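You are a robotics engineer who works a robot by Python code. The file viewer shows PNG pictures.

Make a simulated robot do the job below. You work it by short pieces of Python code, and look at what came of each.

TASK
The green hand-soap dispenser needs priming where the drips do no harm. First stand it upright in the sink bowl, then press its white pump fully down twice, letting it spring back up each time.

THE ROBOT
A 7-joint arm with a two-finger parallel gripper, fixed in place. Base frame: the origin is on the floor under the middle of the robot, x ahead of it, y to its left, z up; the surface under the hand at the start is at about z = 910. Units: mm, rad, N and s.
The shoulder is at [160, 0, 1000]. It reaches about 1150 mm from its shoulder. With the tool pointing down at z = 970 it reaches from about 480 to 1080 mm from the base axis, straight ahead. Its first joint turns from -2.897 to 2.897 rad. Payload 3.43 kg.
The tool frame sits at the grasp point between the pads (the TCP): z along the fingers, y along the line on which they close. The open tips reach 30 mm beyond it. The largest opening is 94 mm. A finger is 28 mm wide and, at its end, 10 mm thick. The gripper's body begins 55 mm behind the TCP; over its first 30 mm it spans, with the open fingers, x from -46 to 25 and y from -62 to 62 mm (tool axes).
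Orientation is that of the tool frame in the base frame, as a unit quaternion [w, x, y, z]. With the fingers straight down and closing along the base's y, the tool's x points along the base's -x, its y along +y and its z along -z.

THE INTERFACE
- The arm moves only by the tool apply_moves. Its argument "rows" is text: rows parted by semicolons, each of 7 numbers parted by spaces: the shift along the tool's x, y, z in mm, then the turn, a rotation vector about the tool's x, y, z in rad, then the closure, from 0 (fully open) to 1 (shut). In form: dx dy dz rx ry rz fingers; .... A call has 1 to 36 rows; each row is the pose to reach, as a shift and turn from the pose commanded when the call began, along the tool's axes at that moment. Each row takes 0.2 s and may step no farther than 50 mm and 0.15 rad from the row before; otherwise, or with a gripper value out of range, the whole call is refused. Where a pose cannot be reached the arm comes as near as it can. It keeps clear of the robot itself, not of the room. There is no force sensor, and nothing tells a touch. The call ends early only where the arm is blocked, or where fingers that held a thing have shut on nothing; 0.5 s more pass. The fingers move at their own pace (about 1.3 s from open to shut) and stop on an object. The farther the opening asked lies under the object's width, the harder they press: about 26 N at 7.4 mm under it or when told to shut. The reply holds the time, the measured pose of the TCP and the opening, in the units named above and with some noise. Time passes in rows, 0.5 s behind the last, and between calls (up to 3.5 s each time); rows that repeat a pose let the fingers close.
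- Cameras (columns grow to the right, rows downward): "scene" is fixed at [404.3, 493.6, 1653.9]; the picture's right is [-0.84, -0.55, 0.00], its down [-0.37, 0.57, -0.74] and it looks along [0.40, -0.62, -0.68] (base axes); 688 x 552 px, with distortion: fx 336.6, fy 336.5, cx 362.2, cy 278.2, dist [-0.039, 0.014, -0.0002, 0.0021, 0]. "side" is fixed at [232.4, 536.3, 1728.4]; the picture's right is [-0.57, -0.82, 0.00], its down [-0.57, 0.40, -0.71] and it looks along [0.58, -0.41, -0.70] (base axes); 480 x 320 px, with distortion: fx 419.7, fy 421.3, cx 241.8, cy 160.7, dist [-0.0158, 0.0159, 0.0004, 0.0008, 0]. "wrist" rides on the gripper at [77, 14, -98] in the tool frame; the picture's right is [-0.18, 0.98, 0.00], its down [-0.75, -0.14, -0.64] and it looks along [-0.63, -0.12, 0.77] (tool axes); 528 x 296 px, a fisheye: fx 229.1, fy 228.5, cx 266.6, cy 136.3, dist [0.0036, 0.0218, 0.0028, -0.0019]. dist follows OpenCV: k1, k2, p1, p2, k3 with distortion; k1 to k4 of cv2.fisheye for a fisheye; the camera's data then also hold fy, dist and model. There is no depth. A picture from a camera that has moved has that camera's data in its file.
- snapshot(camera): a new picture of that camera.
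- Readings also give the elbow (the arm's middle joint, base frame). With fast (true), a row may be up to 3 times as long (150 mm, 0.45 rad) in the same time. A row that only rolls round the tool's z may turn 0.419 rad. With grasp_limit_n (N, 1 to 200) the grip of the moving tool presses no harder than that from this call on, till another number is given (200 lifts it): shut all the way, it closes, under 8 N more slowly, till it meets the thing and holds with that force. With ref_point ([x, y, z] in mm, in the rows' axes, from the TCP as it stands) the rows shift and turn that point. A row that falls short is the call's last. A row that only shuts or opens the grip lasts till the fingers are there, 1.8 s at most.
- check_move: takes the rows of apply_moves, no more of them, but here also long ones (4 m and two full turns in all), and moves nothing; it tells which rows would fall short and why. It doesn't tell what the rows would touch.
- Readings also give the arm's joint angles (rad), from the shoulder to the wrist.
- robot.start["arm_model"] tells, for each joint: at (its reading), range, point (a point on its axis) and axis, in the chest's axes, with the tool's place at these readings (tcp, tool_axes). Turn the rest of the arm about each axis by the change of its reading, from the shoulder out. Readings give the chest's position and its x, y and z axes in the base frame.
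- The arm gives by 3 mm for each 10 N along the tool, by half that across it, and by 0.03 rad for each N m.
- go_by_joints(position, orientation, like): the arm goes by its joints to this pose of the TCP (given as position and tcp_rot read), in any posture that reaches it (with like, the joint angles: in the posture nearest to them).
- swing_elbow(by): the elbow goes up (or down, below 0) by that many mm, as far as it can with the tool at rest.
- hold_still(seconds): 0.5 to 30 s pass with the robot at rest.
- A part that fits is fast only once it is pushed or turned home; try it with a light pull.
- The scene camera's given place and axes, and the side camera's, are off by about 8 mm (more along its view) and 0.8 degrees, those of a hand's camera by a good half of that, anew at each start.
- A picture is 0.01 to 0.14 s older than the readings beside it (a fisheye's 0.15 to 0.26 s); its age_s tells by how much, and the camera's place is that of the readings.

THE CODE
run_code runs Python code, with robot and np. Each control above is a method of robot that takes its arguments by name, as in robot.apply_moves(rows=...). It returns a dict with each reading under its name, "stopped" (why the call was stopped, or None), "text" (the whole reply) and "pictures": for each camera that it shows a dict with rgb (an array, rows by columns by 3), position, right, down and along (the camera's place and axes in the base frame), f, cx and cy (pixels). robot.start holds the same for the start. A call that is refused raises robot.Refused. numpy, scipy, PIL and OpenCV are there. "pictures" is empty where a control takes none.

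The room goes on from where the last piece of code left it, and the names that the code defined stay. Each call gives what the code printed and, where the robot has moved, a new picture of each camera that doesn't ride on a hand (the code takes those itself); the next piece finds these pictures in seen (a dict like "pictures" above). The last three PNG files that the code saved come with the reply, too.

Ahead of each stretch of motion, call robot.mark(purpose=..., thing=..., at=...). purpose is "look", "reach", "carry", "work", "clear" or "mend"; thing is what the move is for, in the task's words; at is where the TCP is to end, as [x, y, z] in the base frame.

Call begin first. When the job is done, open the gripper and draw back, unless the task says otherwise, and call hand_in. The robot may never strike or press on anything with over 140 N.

Request:
begin()

```text
The code runs in /workdir/runs/start0.
clock: 0.0
position: [625.2, 197.6, 1297.4]
tcp_rot: [0.0, 0.0, 1.0, 0.0]
opening: 94.2
joint angles: [-0.4, 0.038, 0.0, 1.613, 0.0, 1.491, 0.4]
elbow: [216.3, 22.8, 1496.2]
chest position: [159.2, 0.9, 998.2]
chest axes: [[1.0, 0.0004, -0.0005], [-0.0004, 1.0, 0.0], [0.0005, 0.0, 1.0]]
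at 0 s; pictures: scene, side
```

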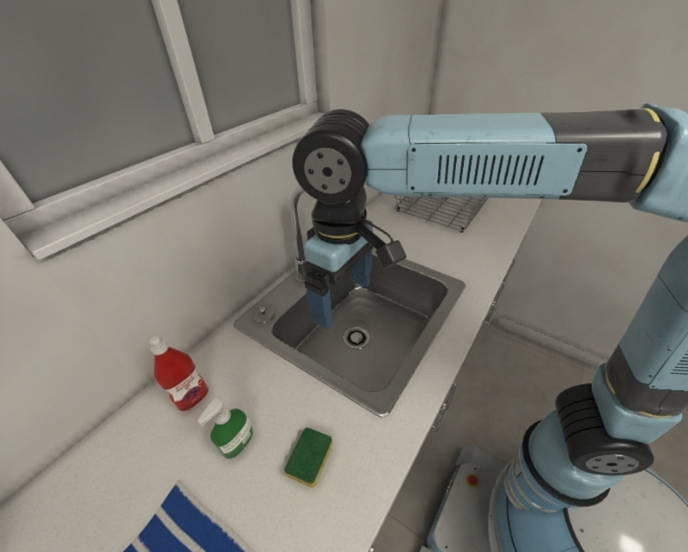

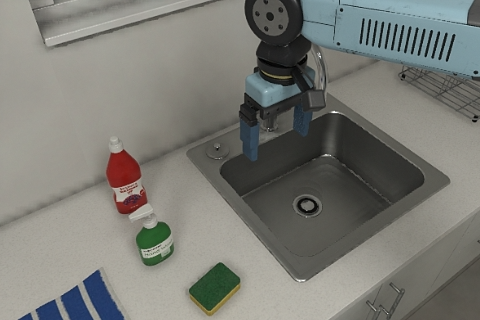

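```python
from PIL import Image
import cv2
print(robot.start.keys())
print(robot.start['arm_model'])
P={}
for c in ['scene','side','wrist']:
    r=robot.snapshot(camera=c)
    P[c]=r['pictures'][c]
    print({k:v for k,v in P[c].items() if k!='rgb'})
def crop(p,box,s,name):
    im=Image.fromarray(p['rgb']).crop(box)
    im=im.resize((im.width*s,im.height*s),Image.BICUBIC); im.save(name)
crop(P['scene'],(130,320,290,480),6,'a.png')
crop(P['side'],(90,120,250,280),6,'b.png')
crop(P['wrist'],(0,0,528,296),2,'c.png')
```

```text
dict_keys(['stopped', 'text', 'clock', 'position', 'tcp_rot', 'opening', 'joint angles', 'elbow', 'chest position', 'chest axes', 'pictures', 'arm_model'])
{'at': [-0.4002, 0.03805, 0.0, 1.61251, 0.0, 1.49103, 0.39985], 'range': [[-2.86234, 2.86234], [-1.46608, 2.05949], [-2.56563, 2.56563], [0.03491, 2.56563], [-2.86234, 2.86234], [-2.00713, 2.00713], [-3.00197, 3.00197]], 'point': [[-0.4, 0.0, -158.5], [-0.5, 0.0, 1.5], [4.7, 2.2, 150.9], [56.2, 24.0, 497.8], [189.1, 80.3, 529.3], [464.9, 197.0, 505.5], [465.0, 197.0, 435.5]], 'axis': [[0.0005, 0.0, -1.0], [-0.3896, 0.921, -0.0002], [0.0346, 0.0148, 0.9993], [-0.3896, 0.921, -0.0002], [0.9181, 0.3884, -0.0792], [-0.3896, 0.921, -0.0002], [0.0005, 0.0, -1.0]], 'slides': [False, False, False, False, False, False, False], 'tcp': [465.0, 197.0, 300.5], 'tool_axes': [[-1.0, -0.0004, -0.0005], [-0.0004, 1.0, 0.0], [0.0005, 0.0, -1.0]]}
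{'position': array([ 404.3,  493.6, 1653.9]), 'right': array([-0.8367, -0.5477,  0.    ]), 'down': array([-0.3705,  0.566 , -0.7365]), 'along': array([ 0.4033, -0.6162, -0.6764]), 'f': 336.6, 'cx': 362.2, 'cy': 278.2, 'fy': 336.5, 'dist': array([-0.039 ,  0.014 , -0.0002,  0.0021,  0.    ]), 'model': 'radial', 'age_s': 0.032}
{'position': array([ 232.4,  536.3, 1728.4]), 'right': array([-0.574 , -0.8188,  0.    ]), 'down': array([-0.5746,  0.4028, -0.7125]), 'along': array([ 0.5834, -0.409 , -0.7017]), 'f': 419.7, 'cx': 241.8, 'cy': 160.7, 'fy': 421.3, 'dist': array([-0.0158,  0.0159,  0.0004,  0.0008,  0.    ]), 'model': 'radial', 'age_s': 0.029}
{'position': array([ 551.6,  212.1, 1394.5]), 'right': array([ 1.831e-01,  9.831e-01, -4.000e-04]), 'down': array([ 0.755 , -0.1404,  0.6405]), 'along': array([ 0.6297, -0.1176, -0.7679]), 'f': 229.1, 'cx': 266.6, 'cy': 136.3, 'fy': 228.5, 'dist': array([ 0.0036,  0.0218,  0.0028, -0.0019]), 'model': 'fisheye', 'age_s': 0.212}
at 0 s; pictures: a.png, b.png, c.png
```

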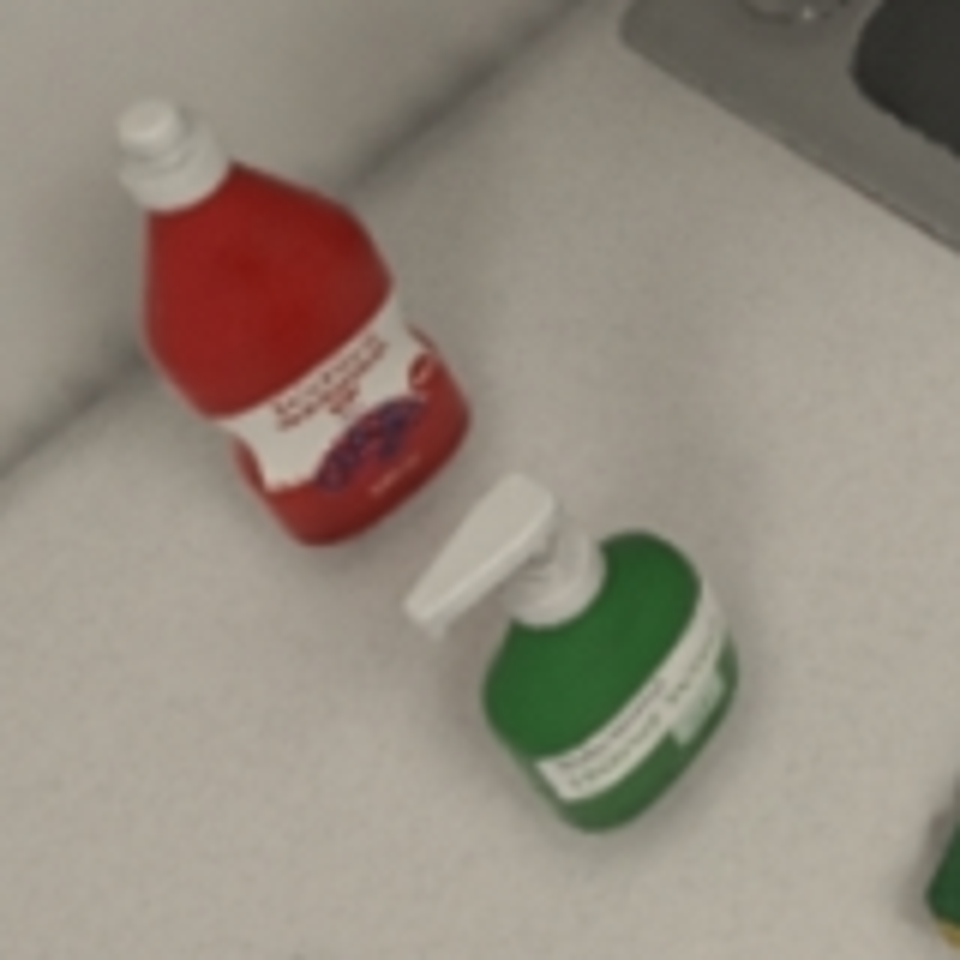

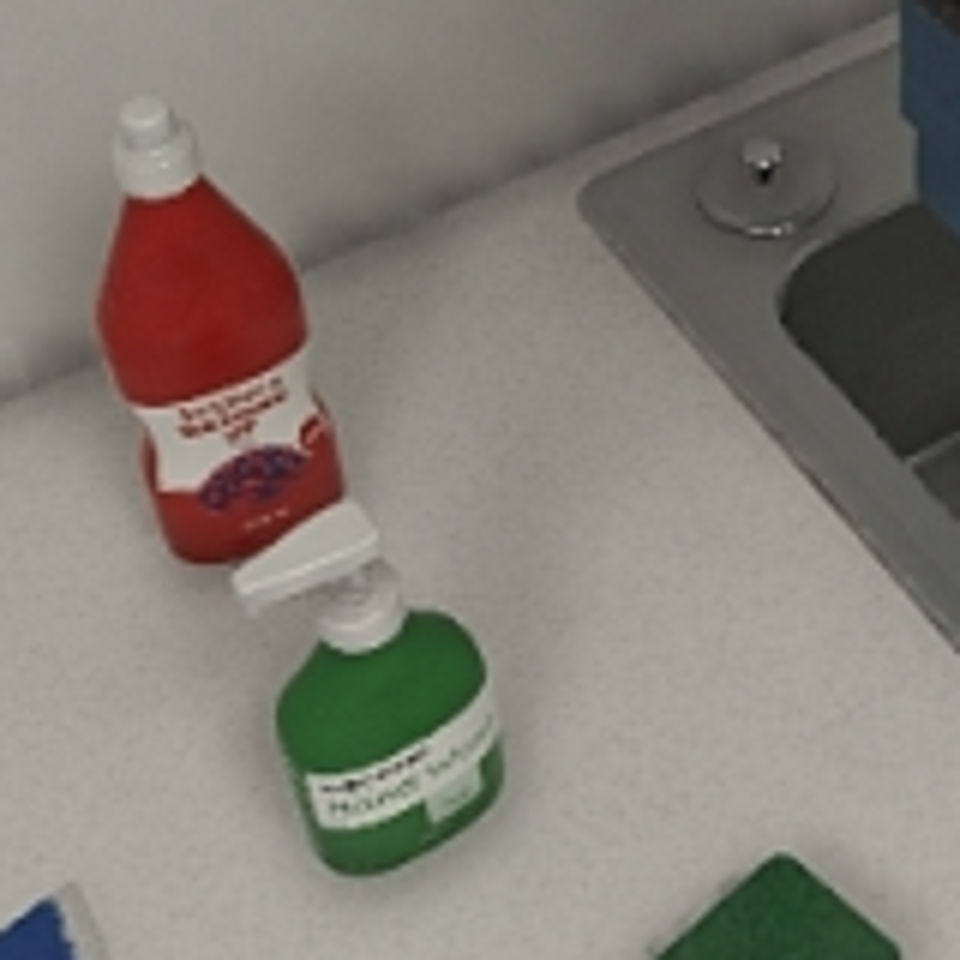

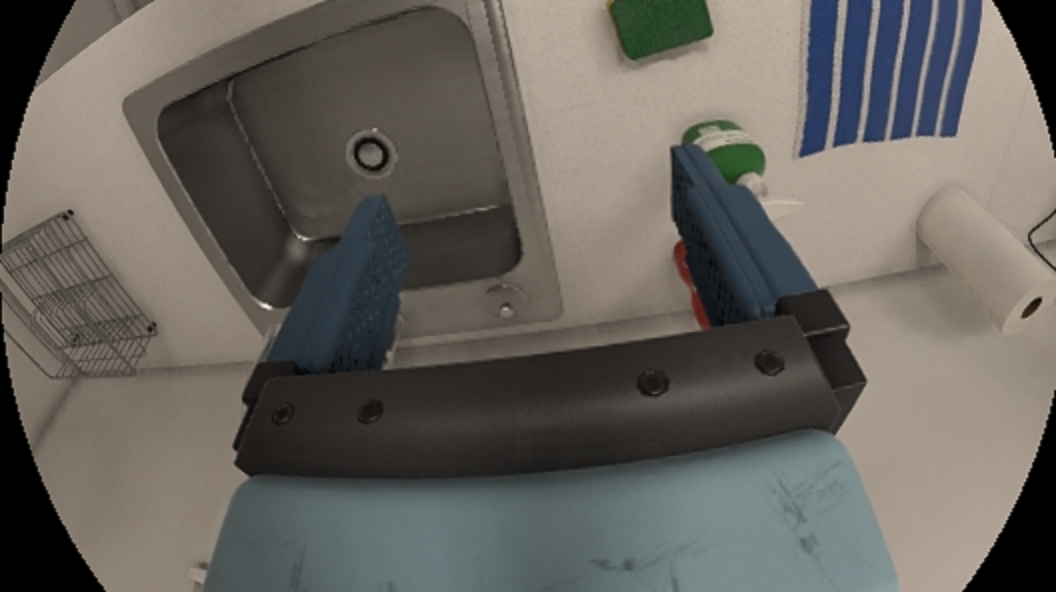

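```python
from scipy.spatial.transform import Rotation as Rot
from scipy.optimize import least_squares
def KK(p): return np.array([[p['f'],0,p['cx']],[0,p['fy'],p['cy']],[0,0,1.]])
def RR(p): return np.array([p['right'],p['down'],p['along']]).T
def ray(p,uv):
    pts=np.array([[uv]],float)
    if p['model']=='fisheye': n=cv2.fisheye.undistortPoints(pts,KK(p),np.array(p['dist'],float))[0,0]
    else: n=cv2.undistortPoints(pts,KK(p),np.array(p['dist'],float))[0,0]
    d=RR(p)@np.array([n[0],n[1],1]); return np.array(p['position'],float),d/np.linalg.norm(d)
def proj(p,X):
    X=np.atleast_2d(np.array(X,float)); c=(X-p['position'])@RR(p)
    if p['model']=='fisheye': uv=cv2.fisheye.projectPoints(c[None],np.zeros(3),np.zeros(3),KK(p),np.array(p['dist'],float))[0]
    else: uv=cv2.projectPoints(c,np.zeros(3),np.zeros(3),KK(p),np.array(p['dist'],float))[0]
    return uv.reshape(-1,2)
def onz(p,uv,z):
    o,d=ray(p,uv); return o+d*(z-o[2])/d[2]
def tri(obs):
    A=np.zeros((3,3));b=np.zeros(3);rs=[]
    for p,uv in obs:
        o,d=ray(p,uv);M=np.eye(3)-np.outer(d,d);A+=M;b+=M@o;rs.append((o,M))
    X=np.linalg.solve(A,b); return X.round(1),[round(float(np.linalg.norm(M@(X-o))),1) for o,M in rs]
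def avg(c,n=6):
    ps=[robot.snapshot(camera=c)['pictures'][c] for i in range(n)]
    p=dict(ps[-1]); p['rgb']=np.mean([q['rgb'] for q in ps],0).round().astype(np.uint8)
    for k in ['position','right','down','along']: p[k]=np.mean([q[k] for q in ps],0)
    return p
crop(P['scene'],(220,230,480,430),4,'a.png')
crop(P['side'],(180,85,460,295),4,'b.png')
crop(P['wrist'],(40,0,320,190),4,'c.png')
```

```text
at 0 s; pictures: a.png, b.png, c.png
```

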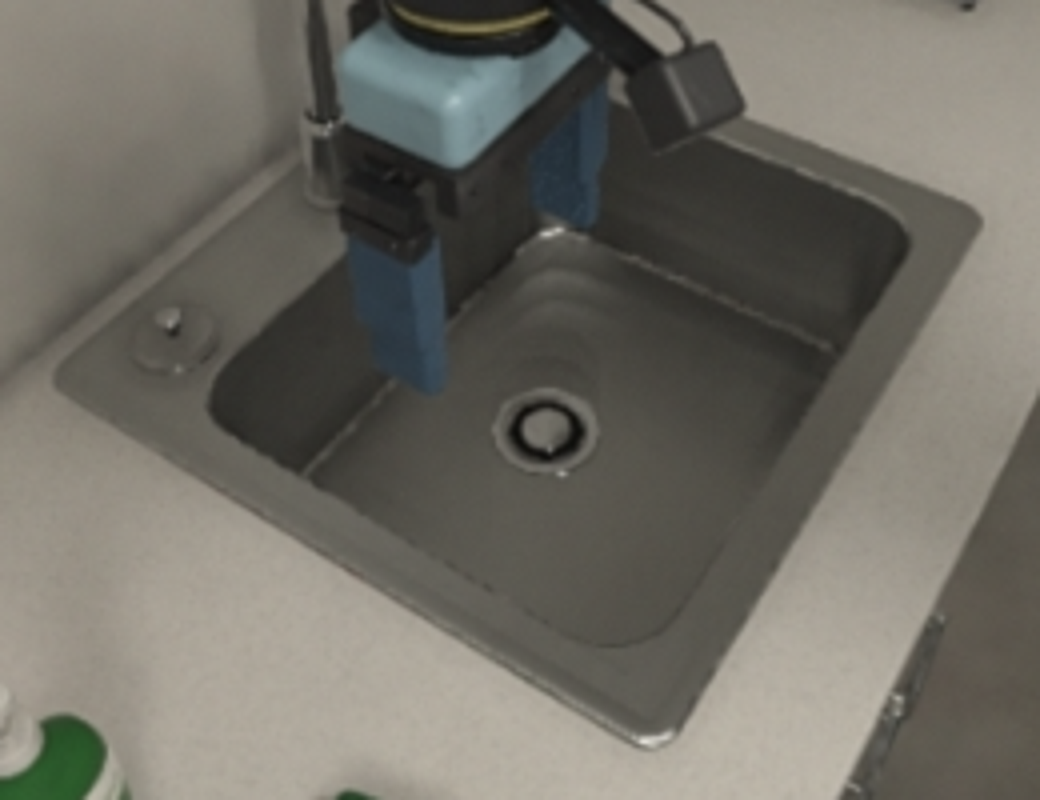

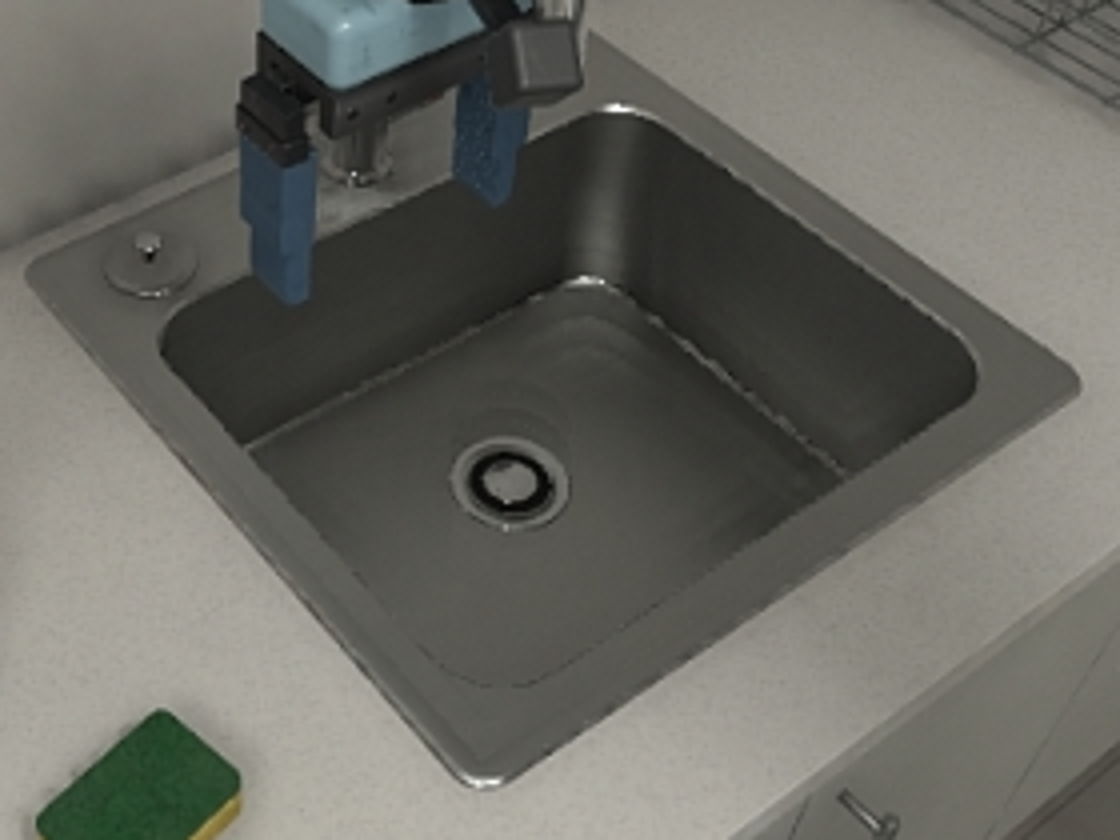

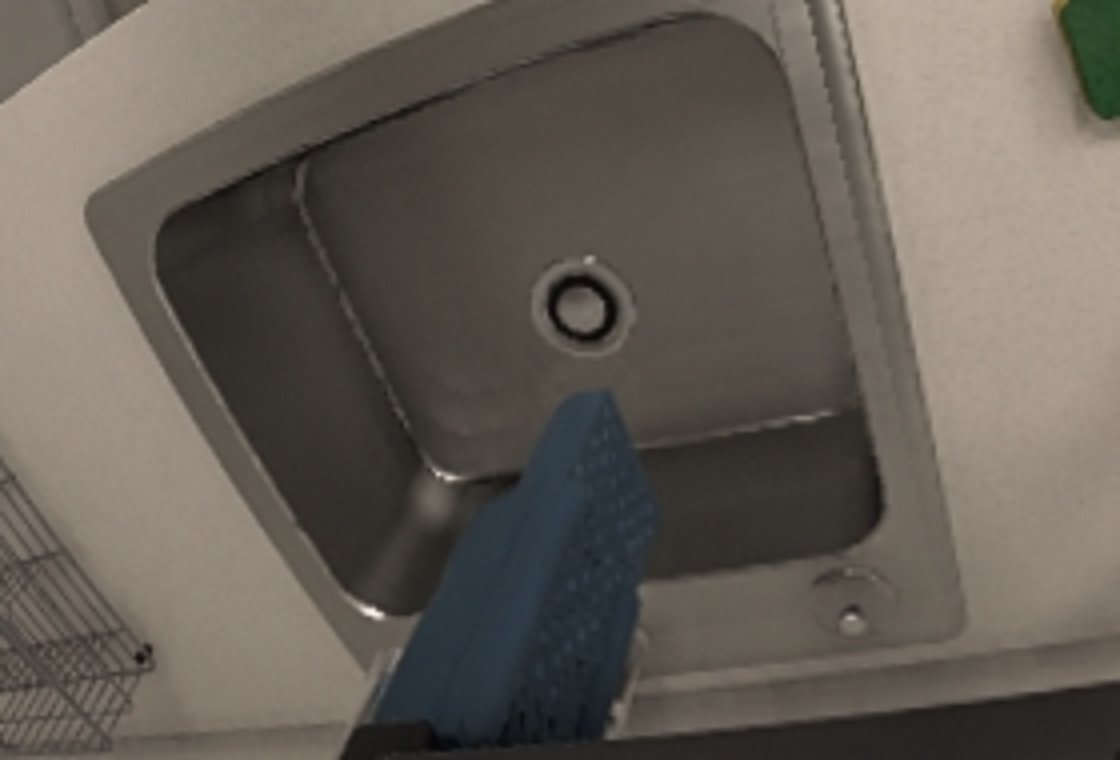

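```python
def px(x0,y0,s): return lambda X,Y:(x0+(X+.5)/s-.5,y0+(Y+.5)/s-.5)
S,D,W=P['scene'],P['side'],P['wrist']
a=px(220,230,4);b=px(180,85,4);c=px(40,0,4)
a2=px(130,320,6);b2=px(90,120,6);c2=px(0,0,2)
F={
'drain':[(S,a(546,431)),(D,b(510,483)),(W,c(583,308))],
'plug':[(S,a(168,316)),(D,b(148,242)),(W,c(852,622))],
'cornerFL':[(S,a(55,378)),(D,b(25,272)),(W,c(962,634))],
'cornerNR':[(S,a(982,216)),(D,b(1081,383)),(W,c(86,204))],
'cornerNL':[(S,a(658,748)),(D,b(484,790))],
'spout':[(S,a2(412,606)),(D,b2(238,582)),(W,c2(802,204))],
'redtop':[(S,a2(148,120)),(D,b2(143,112))],
'pumpback':[(S,a2(535,487)),(D,b2(362,518))],
'fingerL':[(S,a(432,393)),(D,b(297,304))],
'fingerR':[(S,a(588,228)),(D,b(500,206))],
}
for k,v in F.items(): print(k,tri(v),[onz(p,uv,910).round() for p,uv in v])
print(tri(F['drain'][:2]),tri(F['drain'][1:]),tri(F['drain'][::2]))
crop(P['scene'],(270,170,420,340),6,'a.png')
crop(P['side'],(220,20,360,180),6,'b.png')
crop(P['wrist'],(290,0,430,170),6,'c.png')
```

```text
drain (array([ 832.4, -139.9,  654.9]), [11.2, 5.7, 7.2]) [array([730.,  26., 910.]), array([688.,  16., 910.]), array([731., -19., 910.])]
plug (array([1039.9,   74.2,  883.1]), [8.9, 10.1, 2.4]) [array([1026.,   93.,  910.]), array([1007.,   82.,  910.]), array([1013.,   84.,  910.])]
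cornerFL (array([1082. ,  156.9,  866.4]), [8.1, 9.9, 2.0]) [array([1050.,  181.,  910.]), array([1030.,  170.,  910.]), array([1041.,  162.,  910.])]
cornerNR (array([ 549.3, -372. ,  891.6]), [12.9, 7.4, 7.4]) [array([ 557., -344.,  910.]), array([ 535., -351.,  910.]), array([ 545., -359.,  910.])]
cornerNL (array([570.2, 133.2, 819.4]), [4.9, 4.9]) [array([552., 177., 910.]), array([537., 169., 910.])]
spout (array([ 793.1,  427.8, 1057.8]), [7.9, 6.5, 2.6]) [array([898., 418., 910.]), array([912., 397., 910.]), array([895., 521., 910.])]
redtop (array([ 970.1,  376.5, 1114. ]), [8.2, 8.2]) [array([1192.,  341.,  910.]), array([1207.,  315.,  910.])]
pumpback (array([ 813.5,  375.9, 1033. ]), [6.5, 6.5]) [array([897., 360., 910.]), array([913., 340., 910.])]
fingerL (array([ 652.4,  218.9, 1207.2]), [3.4, 3.4]) [array([816.,  43., 910.]), array([894.,  32., 910.])]
fingerR (array([ 652.4,   98.1, 1205. ]), [1.5, 1.5]) [array([ 814., -159.,  910.]), array([ 891., -152.,  910.])]
(array([ 893.1, -212.1,  540.6]), [5.1, 5.1]) (array([ 813. , -125.2,  686.7]), [0.2, 0.2]) (array([ 833.5, -137.1,  654.8]), [9.0, 9.0])
at 0 s; pictures: a.png, b.png, c.png
```

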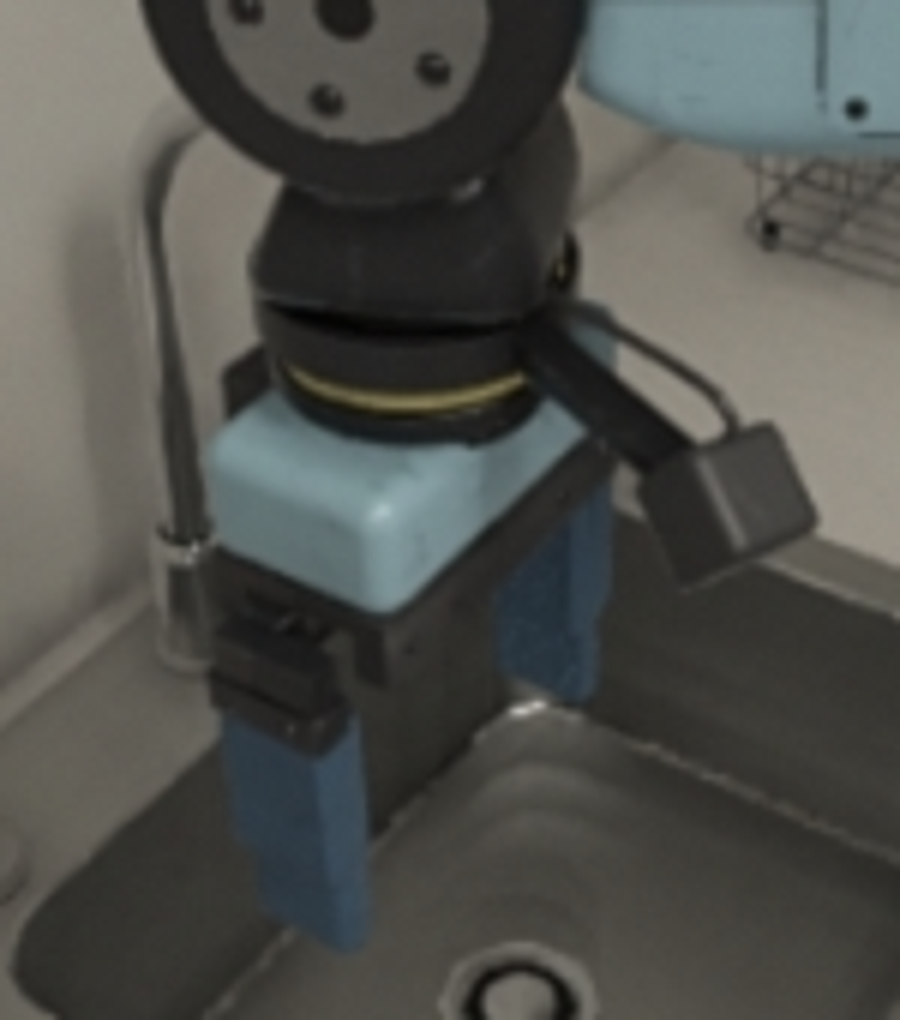

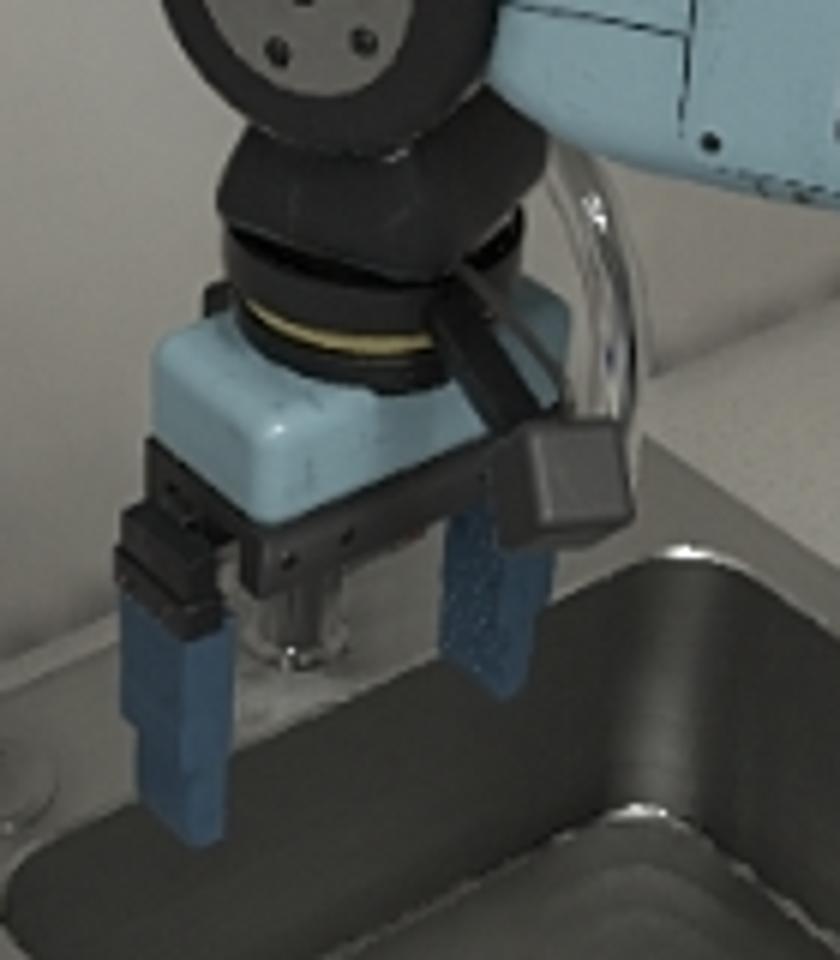

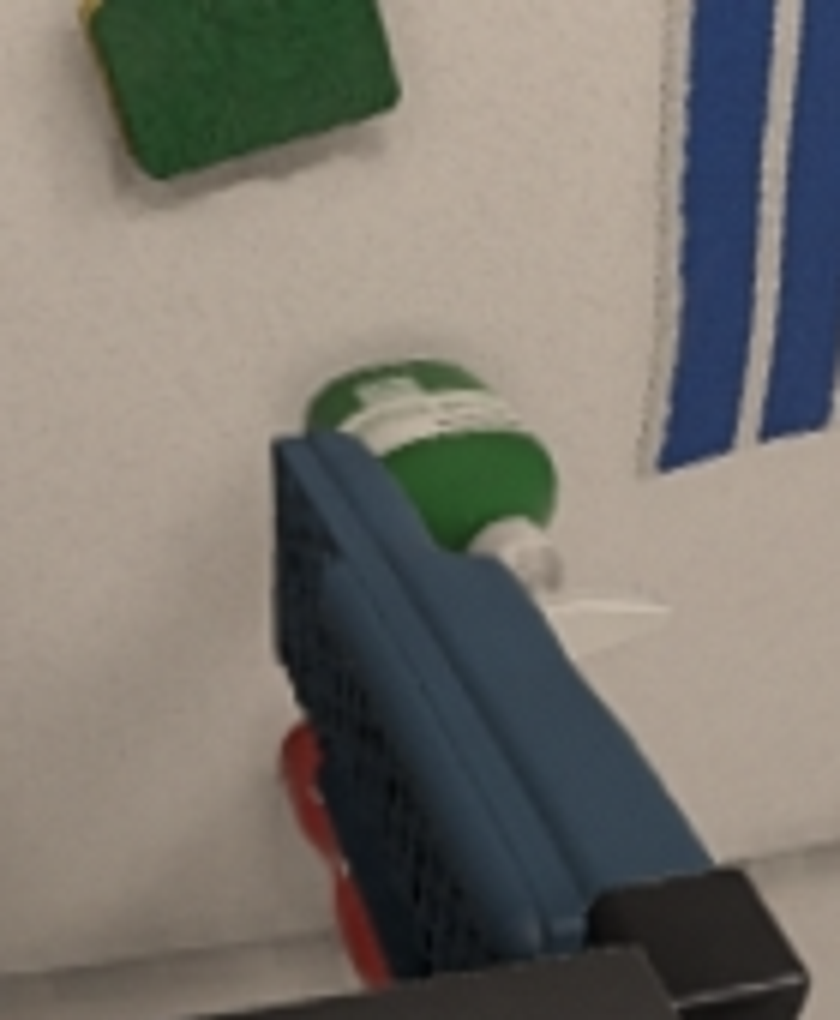

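```python
S=avg('scene');D=avg('side');W=avg('wrist')
def crop(p,box,s,name,gamma=1.0,marks=None,lines=None):
    a=p['rgb'].astype(float)/255
    a=(a**gamma*255).astype(np.uint8)
    im=Image.fromarray(a).crop(box)
    im=np.array(im.resize((im.width*s,im.height*s),Image.LANCZOS))
    f=lambda uv:(int(round((uv[0]-box[0]+.5)*s-.5)),int(round((uv[1]-box[1]+.5)*s-.5)))
    if marks is not None:
        for uv in proj(p,marks): cv2.circle(im,f(uv),2,(255,0,255),-1)
    if lines is not None:
        for L in lines:
            q=proj(p,L)
            for i in range(len(q)-1): cv2.line(im,f(q[i]),f(q[i+1]),(255,0,255),1,cv2.LINE_AA)
    Image.fromarray(im).save(name)
T0=np.array([624.6,197.8,1298.0])
def fingerlines(T,R,op):
    Ls=[]
    for sg in (1,-1):
        c=np.array([[14,sg*op/2,30],[14,sg*(op/2+10),30],[-14,sg*(op/2+10),30],[-14,sg*op/2,30],[14,sg*op/2,30]])
        Ls.append(T+c@R.T)
        for k in c[:4]: Ls.append(T+np.array([k,k-[0,0,15],k-[0,0,30]])@R.T)
    return Ls
R0=np.diag([-1.,1,-1])
Ls=fingerlines(T0,R0,94.2)
crop(S,(295,245,395,340),10,'a.png',0.7,lines=Ls)
crop(D,(230,85,330,170),10,'b.png',0.7,lines=Ls)
crop(W,(130,50,420,200),4,'c.png',0.7,lines=Ls)
print(W['position'],W['along'],W['right'])
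```

```text
[ 551.6  212.1 1394.5] [ 0.6297 -0.1176 -0.7679] [ 1.831e-01  9.831e-01 -4.000e-04]
at 0 s; pictures: a.png, b.png, c.png
```

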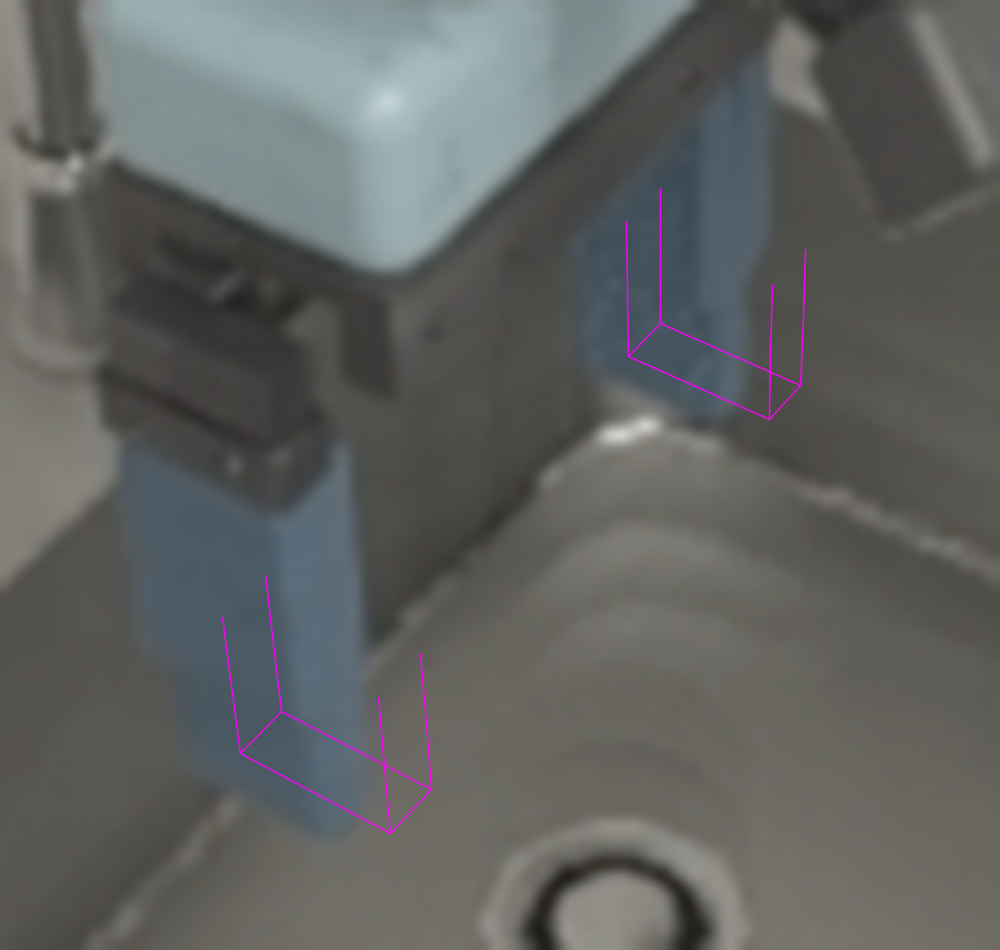

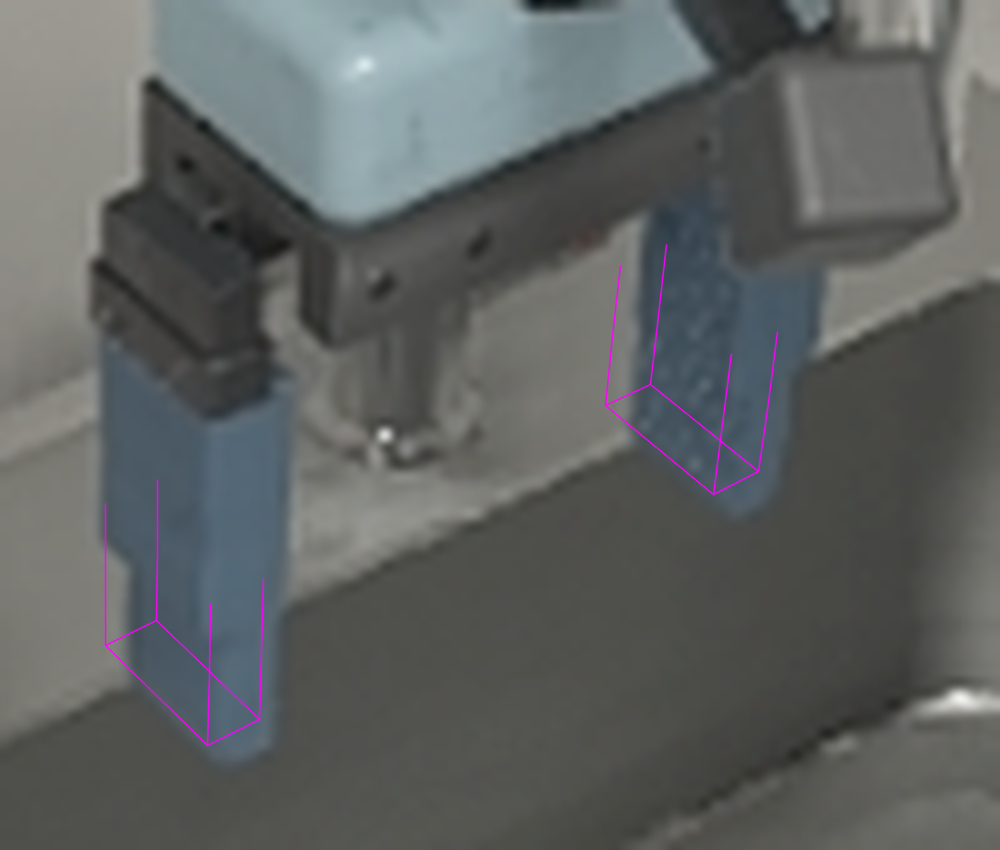

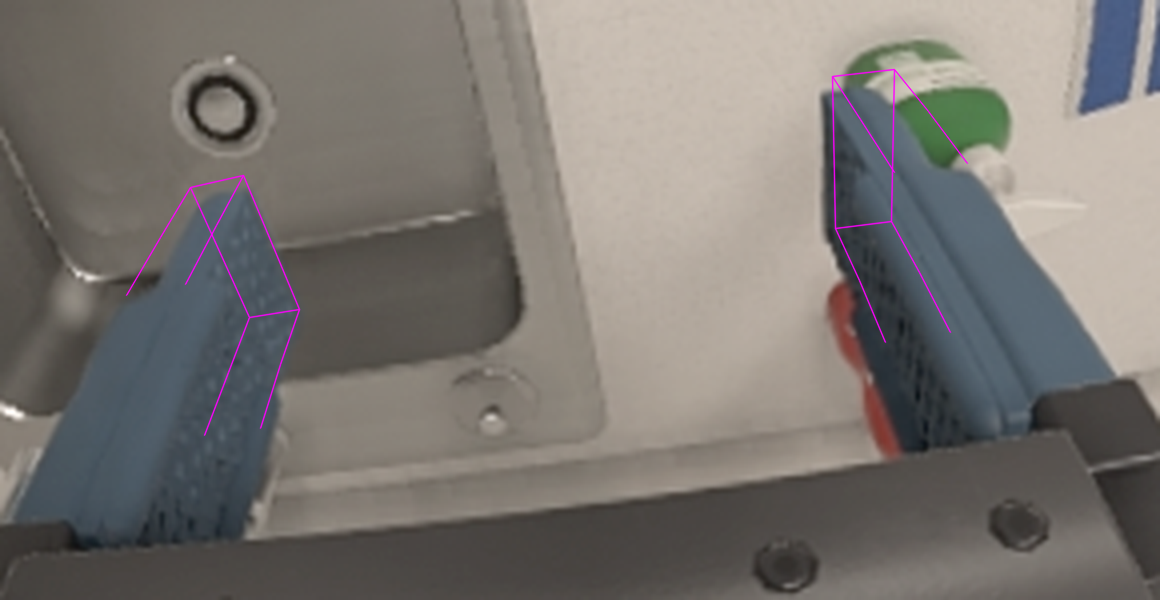

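```python
crop(S,(150,380,350,510),6,'a.png',0.8)
crop(D,(70,190,270,320),6,'b.png',0.8)
crop(W,(290,0,440,120),8,'c.png',0.8)
```

```text
at 0 s; pictures: a.png, b.png, c.png
```

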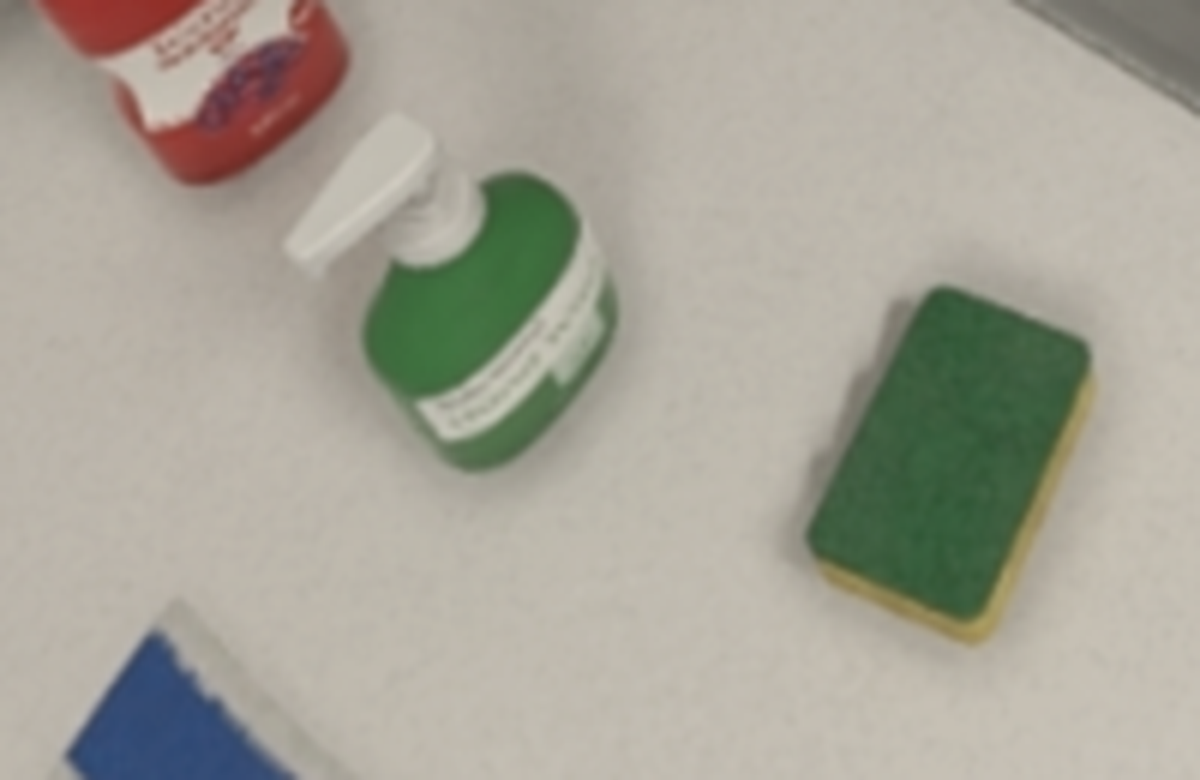

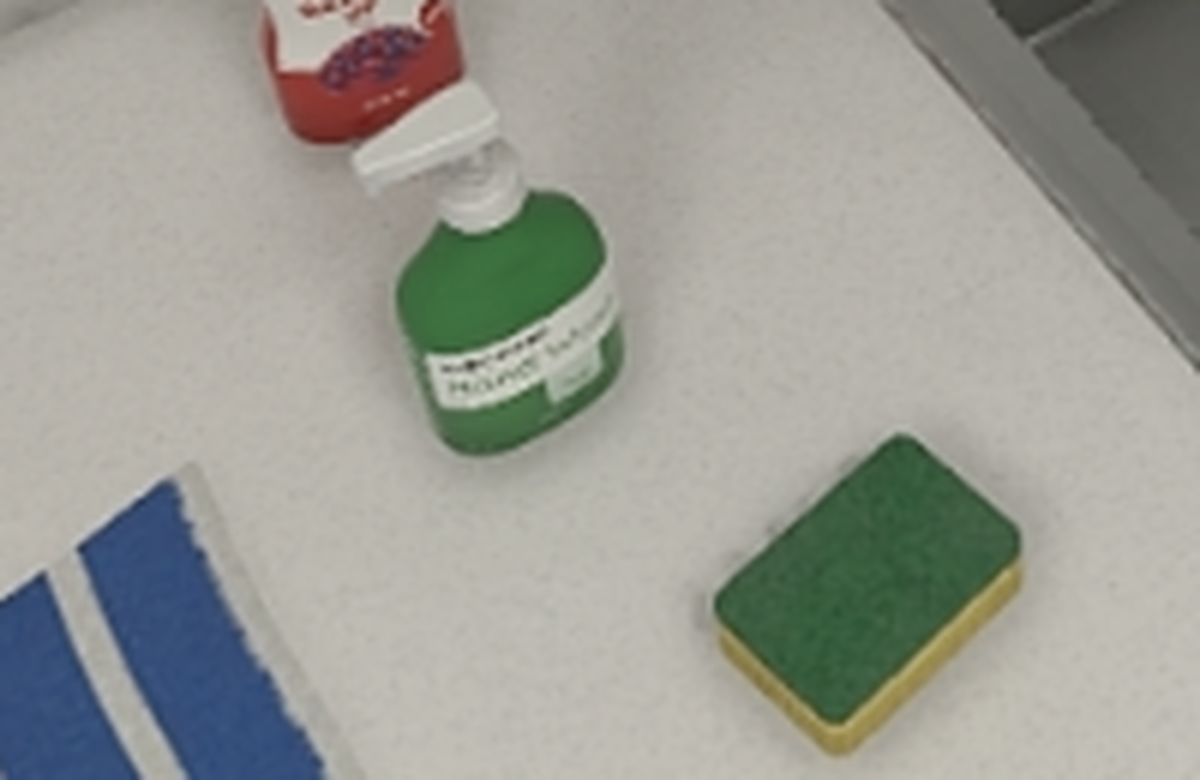

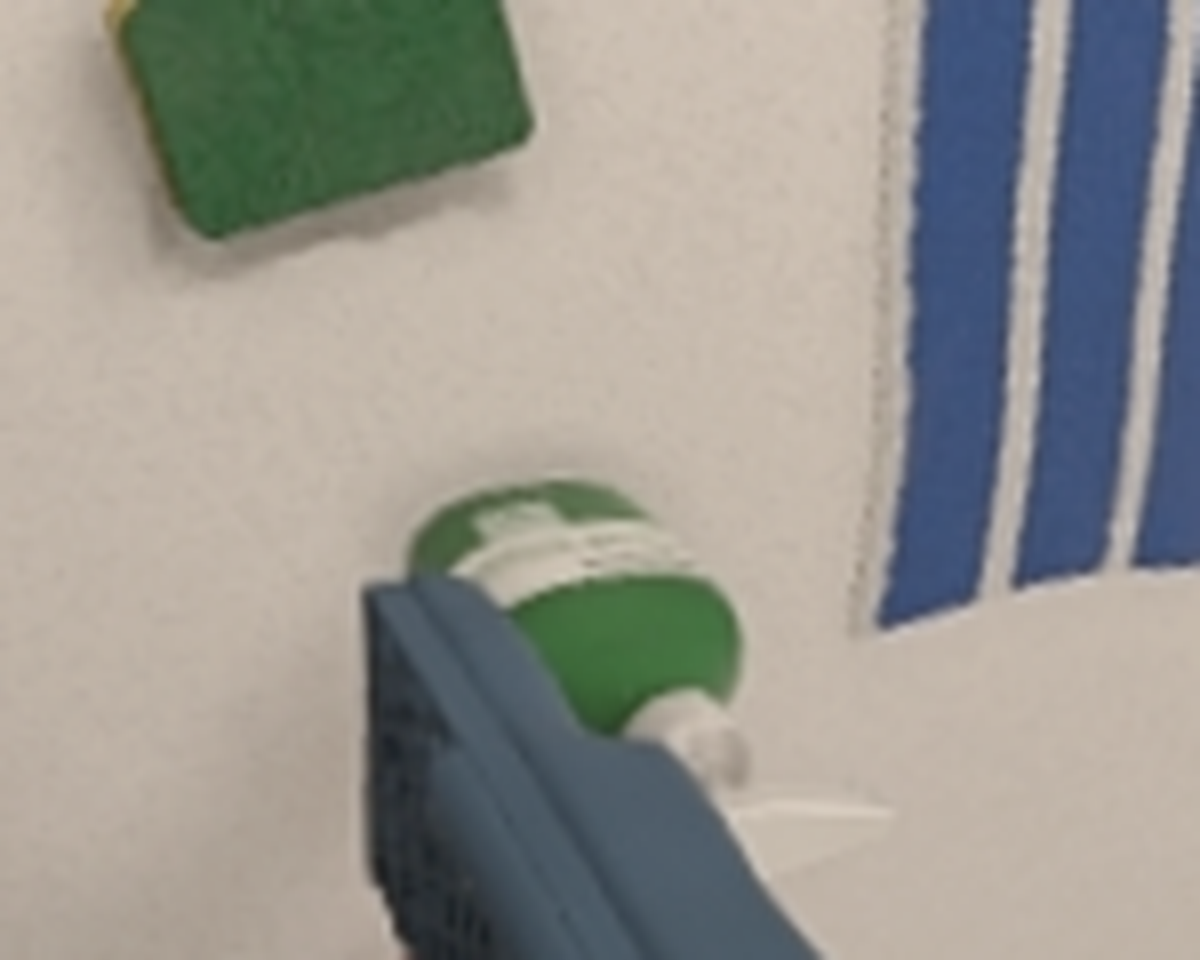

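```python
a3=px(150,380,6);b3=px(70,190,6);c3=px(290,0,8)
a4=px(295,245,10);b4=px(230,85,10);c4=px(130,50,4)
S['cam']=0;D['cam']=1;W['cam']=2
OBS={
'drain':[(S,a(546,431)),(D,b(510,483)),(W,c(583,308))],
'plug':[(S,a(168,316)),(D,b(148,242)),(W,c(852,622))],
'cornerFL':[(S,a(55,378)),(D,b(26,270)),(W,c(960,634))],
'cornerNR':[(S,a(982,216)),(D,b(1081,385)),(W,c(87,202))],
'cornerNL':[(S,a(658,749)),(D,b(484,790))],
'spout':[(S,a3(290,250)),(D,b3(354,163)),(W,c3(893,818))],
'redtop':[(S,a2(148,120)),(D,b2(143,112))],
'sp1':[(S,a3(938,287)),(D,b3(901,433)),(W,c3(204,236))],
'sp2':[(S,a3(809,546)),(D,b3(714,607)),(W,c3(530,138))],
'sp3':[(S,a3(1088,346)),(D,b3(1022,541)),(W,c3(122,20))],
'sp4':[(S,a3(975,620)),(D,b3(836,723))],
'tw1':[(S,a3(156,629)),(D,b3(172,477)),(W,c3(877,630))],
'tw2':[(S,a3(66,754)),(D,b3(77,548)),(W,c3(978,600))],
'tw3':[(D,b3(45,571)),(W,c3(1012,590))],
}
def tp(T,R,v): return T+R@np.array(v,float)
KN=[(S,a4(333,843),tp(T0,R0,[14,57.1,30])),(S,a4(184,762),tp(T0,R0,[-14,57.1,30])),(S,a4(714,428),tp(T0,R0,[14,-47.1,30])),(S,a4(579,364),tp(T0,R0,[-14,-47.1,30])),
(D,b4(228,772),tp(T0,R0,[14,57.1,30])),(D,b4(128,675),tp(T0,R0,[-14,57.1,30])),(D,b4(736,522),tp(T0,R0,[14,-47.1,30])),(D,b4(630,432),tp(T0,R0,[-14,-47.1,30])),
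(W,c4(244,188),tp(T0,R0,[14,-47.1,30])),(W,c4(297,319),tp(T0,R0,[-14,-47.1,30])),(W,c4(822,93),tp(T0,R0,[14,47.1,30])),(W,c4(827,238),tp(T0,R0,[-14,47.1,30]))]
ZP={'cornerFL':1,'cornerNR':1,'cornerNL':1,'tw1':3,'tw2':3}
def corr(p,x):
    k=p['cam'];q=dict(p);R=RR(p)
    q['position']=np.array(p['position'])+R@x[6*k:6*k+3]
    R2=R@Rot.from_rotvec(x[6*k+3:6*k+6]).as_matrix()
    q['right'],q['down'],q['along']=R2.T; return q
def BA():
    names=list(OBS)
    x0=np.concatenate([np.zeros(18),[910]]+[tri(OBS[n])[0] for n in names])
    def res(x):
        r=[]
        for k,(sp,sr) in enumerate([(5,.009),(5,.009),(3,.005)]):
            r+=list(x[6*k:6*k+3]/np.array([sp,sp,sp*1.6]))+list(x[6*k+3:6*k+6]/sr)
        r.append((x[18]-910)/4)
        for i,n in enumerate(names):
            X=x[19+3*i:22+3*i]
            for p,uv in OBS[n]: r+=list((proj(corr(p,x),X)[0]-uv)/0.5)
            if n in ZP: r.append((X[2]-x[18]-ZP[n])/1.5)
        for p,uv,X in KN: r+=list((proj(corr(p,x),X)[0]-uv)/(1.0 if p['cam']==2 else .7))
        return np.array(r)
    s=least_squares(res,x0,x_scale='jac',loss='soft_l1')
    cov=np.linalg.inv(s.jac.T@s.jac);sd=np.sqrt(np.diag(cov))
    print('cost',s.cost,len(s.fun),'max',np.abs(s.fun).max());print(s.x[:18].reshape(3,6).round(4),s.x[18],sd[18])
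    for i,n in enumerate(names): print(n,s.x[19+3*i:22+3*i].round(1),sd[19+3*i:22+3*i].round(1))
    return s.x
np.set_printoptions(suppress=True,linewidth=150)
XC=BA()
Sc,Dc,Wc=[corr(p,XC) for p in (S,D,W)]
```

```text
cost 12.018794056411297 124 max 2.469115826005236
[[ 0.8452  0.5941  5.2554  0.0028  0.014   0.0005]
 [-2.5235 -3.0942  4.4965  0.0015 -0.0009 -0.0056]
 [-0.2363 -1.8563 -3.4664 -0.0031  0.0066  0.0009]] 905.7151813363607 4.252977888187116
drain [ 797.9 -100.7  729.3] [ 6.6  8.  13.6]
plug [996.9  92.  929. ] [7.2 3.7 7.6]
cornerFL [1042.8  165.9  906.5] [5.4 2.8 4.5]
cornerNR [ 544.8 -357.6  906.8] [2.6 6.3 4.4]
cornerNL [545.2 165.6 906.6] [1.9 2.4 4.5]
spout [ 782.5  424.8 1071.9] [2.6 1.9 3. ]
redtop [ 944.1  375.9 1134.9] [18.1  4.3 16.1]
sp1 [667.6 291.4 940. ] [2.2 1.5 4.4]
sp2 [649.6 379.5 935.8] [2.2 1.8 4.2]
sp3 [611.1 278.  934.9] [1.9 1.5 4.2]
sp4 [589.9 367.3 937.4] [3.3 2.3 8.7]
tw1 [821.5 513.  908.6] [3.4 2.9 4.4]
tw2 [813.9 551.3 908.6] [3.4 3.2 4.4]
tw3 [810.8 564.1 909.3] [3.7 3.3 5. ]
at 0 s; pictures: none, as the robot has not moved
```

```python
print('collar',tri([(Sc,a3(432,216)),(Dc,b3(480,186)),(Wc,c3(688,742))]))
for z in (1068,1072,1076):
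    print(z,'spout',onz(Sc,a3(290,252),z).round(1),onz(Dc,b3(354,163),z).round(1),'backA',onz(Sc,a3(395,110),z).round(1),onz(Dc,b3(472,78),z).round(1),'backB',onz(Sc,a3(436,138),z).round(1),onz(Dc,b3(500,117),z).round(1))
print('label corner top',tri([(Sc,a3(416,403)),(Dc,b3(426,353)),(Wc,c3(703,578))]))
print('label corner bot',tri([(Sc,a3(446,441)),(Dc,b3(443,407)),(Wc,c3(655,526))]))
print('small label',tri([(Sc,a3(578,350)),(Dc,b3(574,375)),(Wc,c3(516,520))]))
print('base edge');
for uv in [(455,465),(480,470),(520,450),(560,410),(600,360),(616,320)]: print(onz(Sc,a3(*uv),911).round())
for uv in [(450,447),(480,457),(530,443),(580,415),(615,385),(624,350)]: print(onz(Dc,b3(*uv),911).round())
print('bowl rim')
for uv in [(160,345),(245,445),(380,600),(500,686),(700,560),(850,472),(978,380),(850,258),(700,150),(615,105),(400,205),(240,283)]: print(onz(Dc,b(*uv),908).round())
print('floor edge')
for uv in [(245,447),(400,370),(585,280),(700,355),(845,470)]: print(onz(Dc,b(*uv),735).round())
print('faucet base',onz(Dc,b(355,162),910).round())
crop(S,(185,385,265,465),12,'a.png',0.8)
crop(D,(115,195,190,270),12,'b.png',0.8)
```

```text
collar (array([ 779.9,  387.4, 1032.6]), [0.7, 1.6, 1.9])
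1068 spout [ 785.1  424.5 1068. ] [ 786.3  424.4 1068. ] backA [ 795.1  377.3 1068. ] [ 797.2  376.5 1068. ] backB [ 777.2  376.5 1068. ] [ 776.5  376.2 1068. ]
1072 spout [ 782.5  424.9 1072. ] [ 783.   425.1 1072. ] backA [ 792.5  378.1 1072. ] [ 793.8  377.5 1072. ] backB [ 774.7  377.2 1072. ] [ 773.2  377.2 1072. ]
1076 spout [ 779.9  425.4 1076. ] [ 779.6  425.8 1076. ] backA [ 789.8  378.8 1076. ] [ 790.4  378.4 1076. ] backB [ 772.1  378.  1076. ] [ 770.   378.1 1076. ]
label corner top (array([773.6, 421.5, 965.6]), [2.1, 3.5, 5.2])
label corner bot (array([772.8, 421.1, 932.1]), [2.5, 3.3, 5.6])
small label (array([760.8, 375.5, 932.5]), [0.6, 0.7, 0.3])
base edge
[777. 424. 911.]
[769. 420. 911.]
[762. 408. 911.]
[761. 391. 911.]
[762. 371. 911.]
[767. 357. 911.]
[774. 423. 911.]
[764. 416. 911.]
[759. 398. 911.]
[759. 377. 911.]
[763. 360. 911.]
[775. 350. 911.]
bowl rim
[924. 129. 908.]
[818. 132. 908.]
[674. 135. 908.]
[589. 115. 908.]
[587. -42. 908.]
[ 582. -171.  908.]
[ 587. -303.  908.]
[ 716. -326.  908.]
[ 864. -325.  908.]
[ 942. -311.  908.]
[945. -95. 908.]
[943.  50. 908.]
floor edge
[939.  48. 735.]
[ 935. -102.  735.]
[ 927. -298.  735.]
[ 808. -315.  735.]
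[ 658. -318.  735.]
faucet base [1001.  -96.  910.]
at 0 s; pictures: a.png, b.png
```

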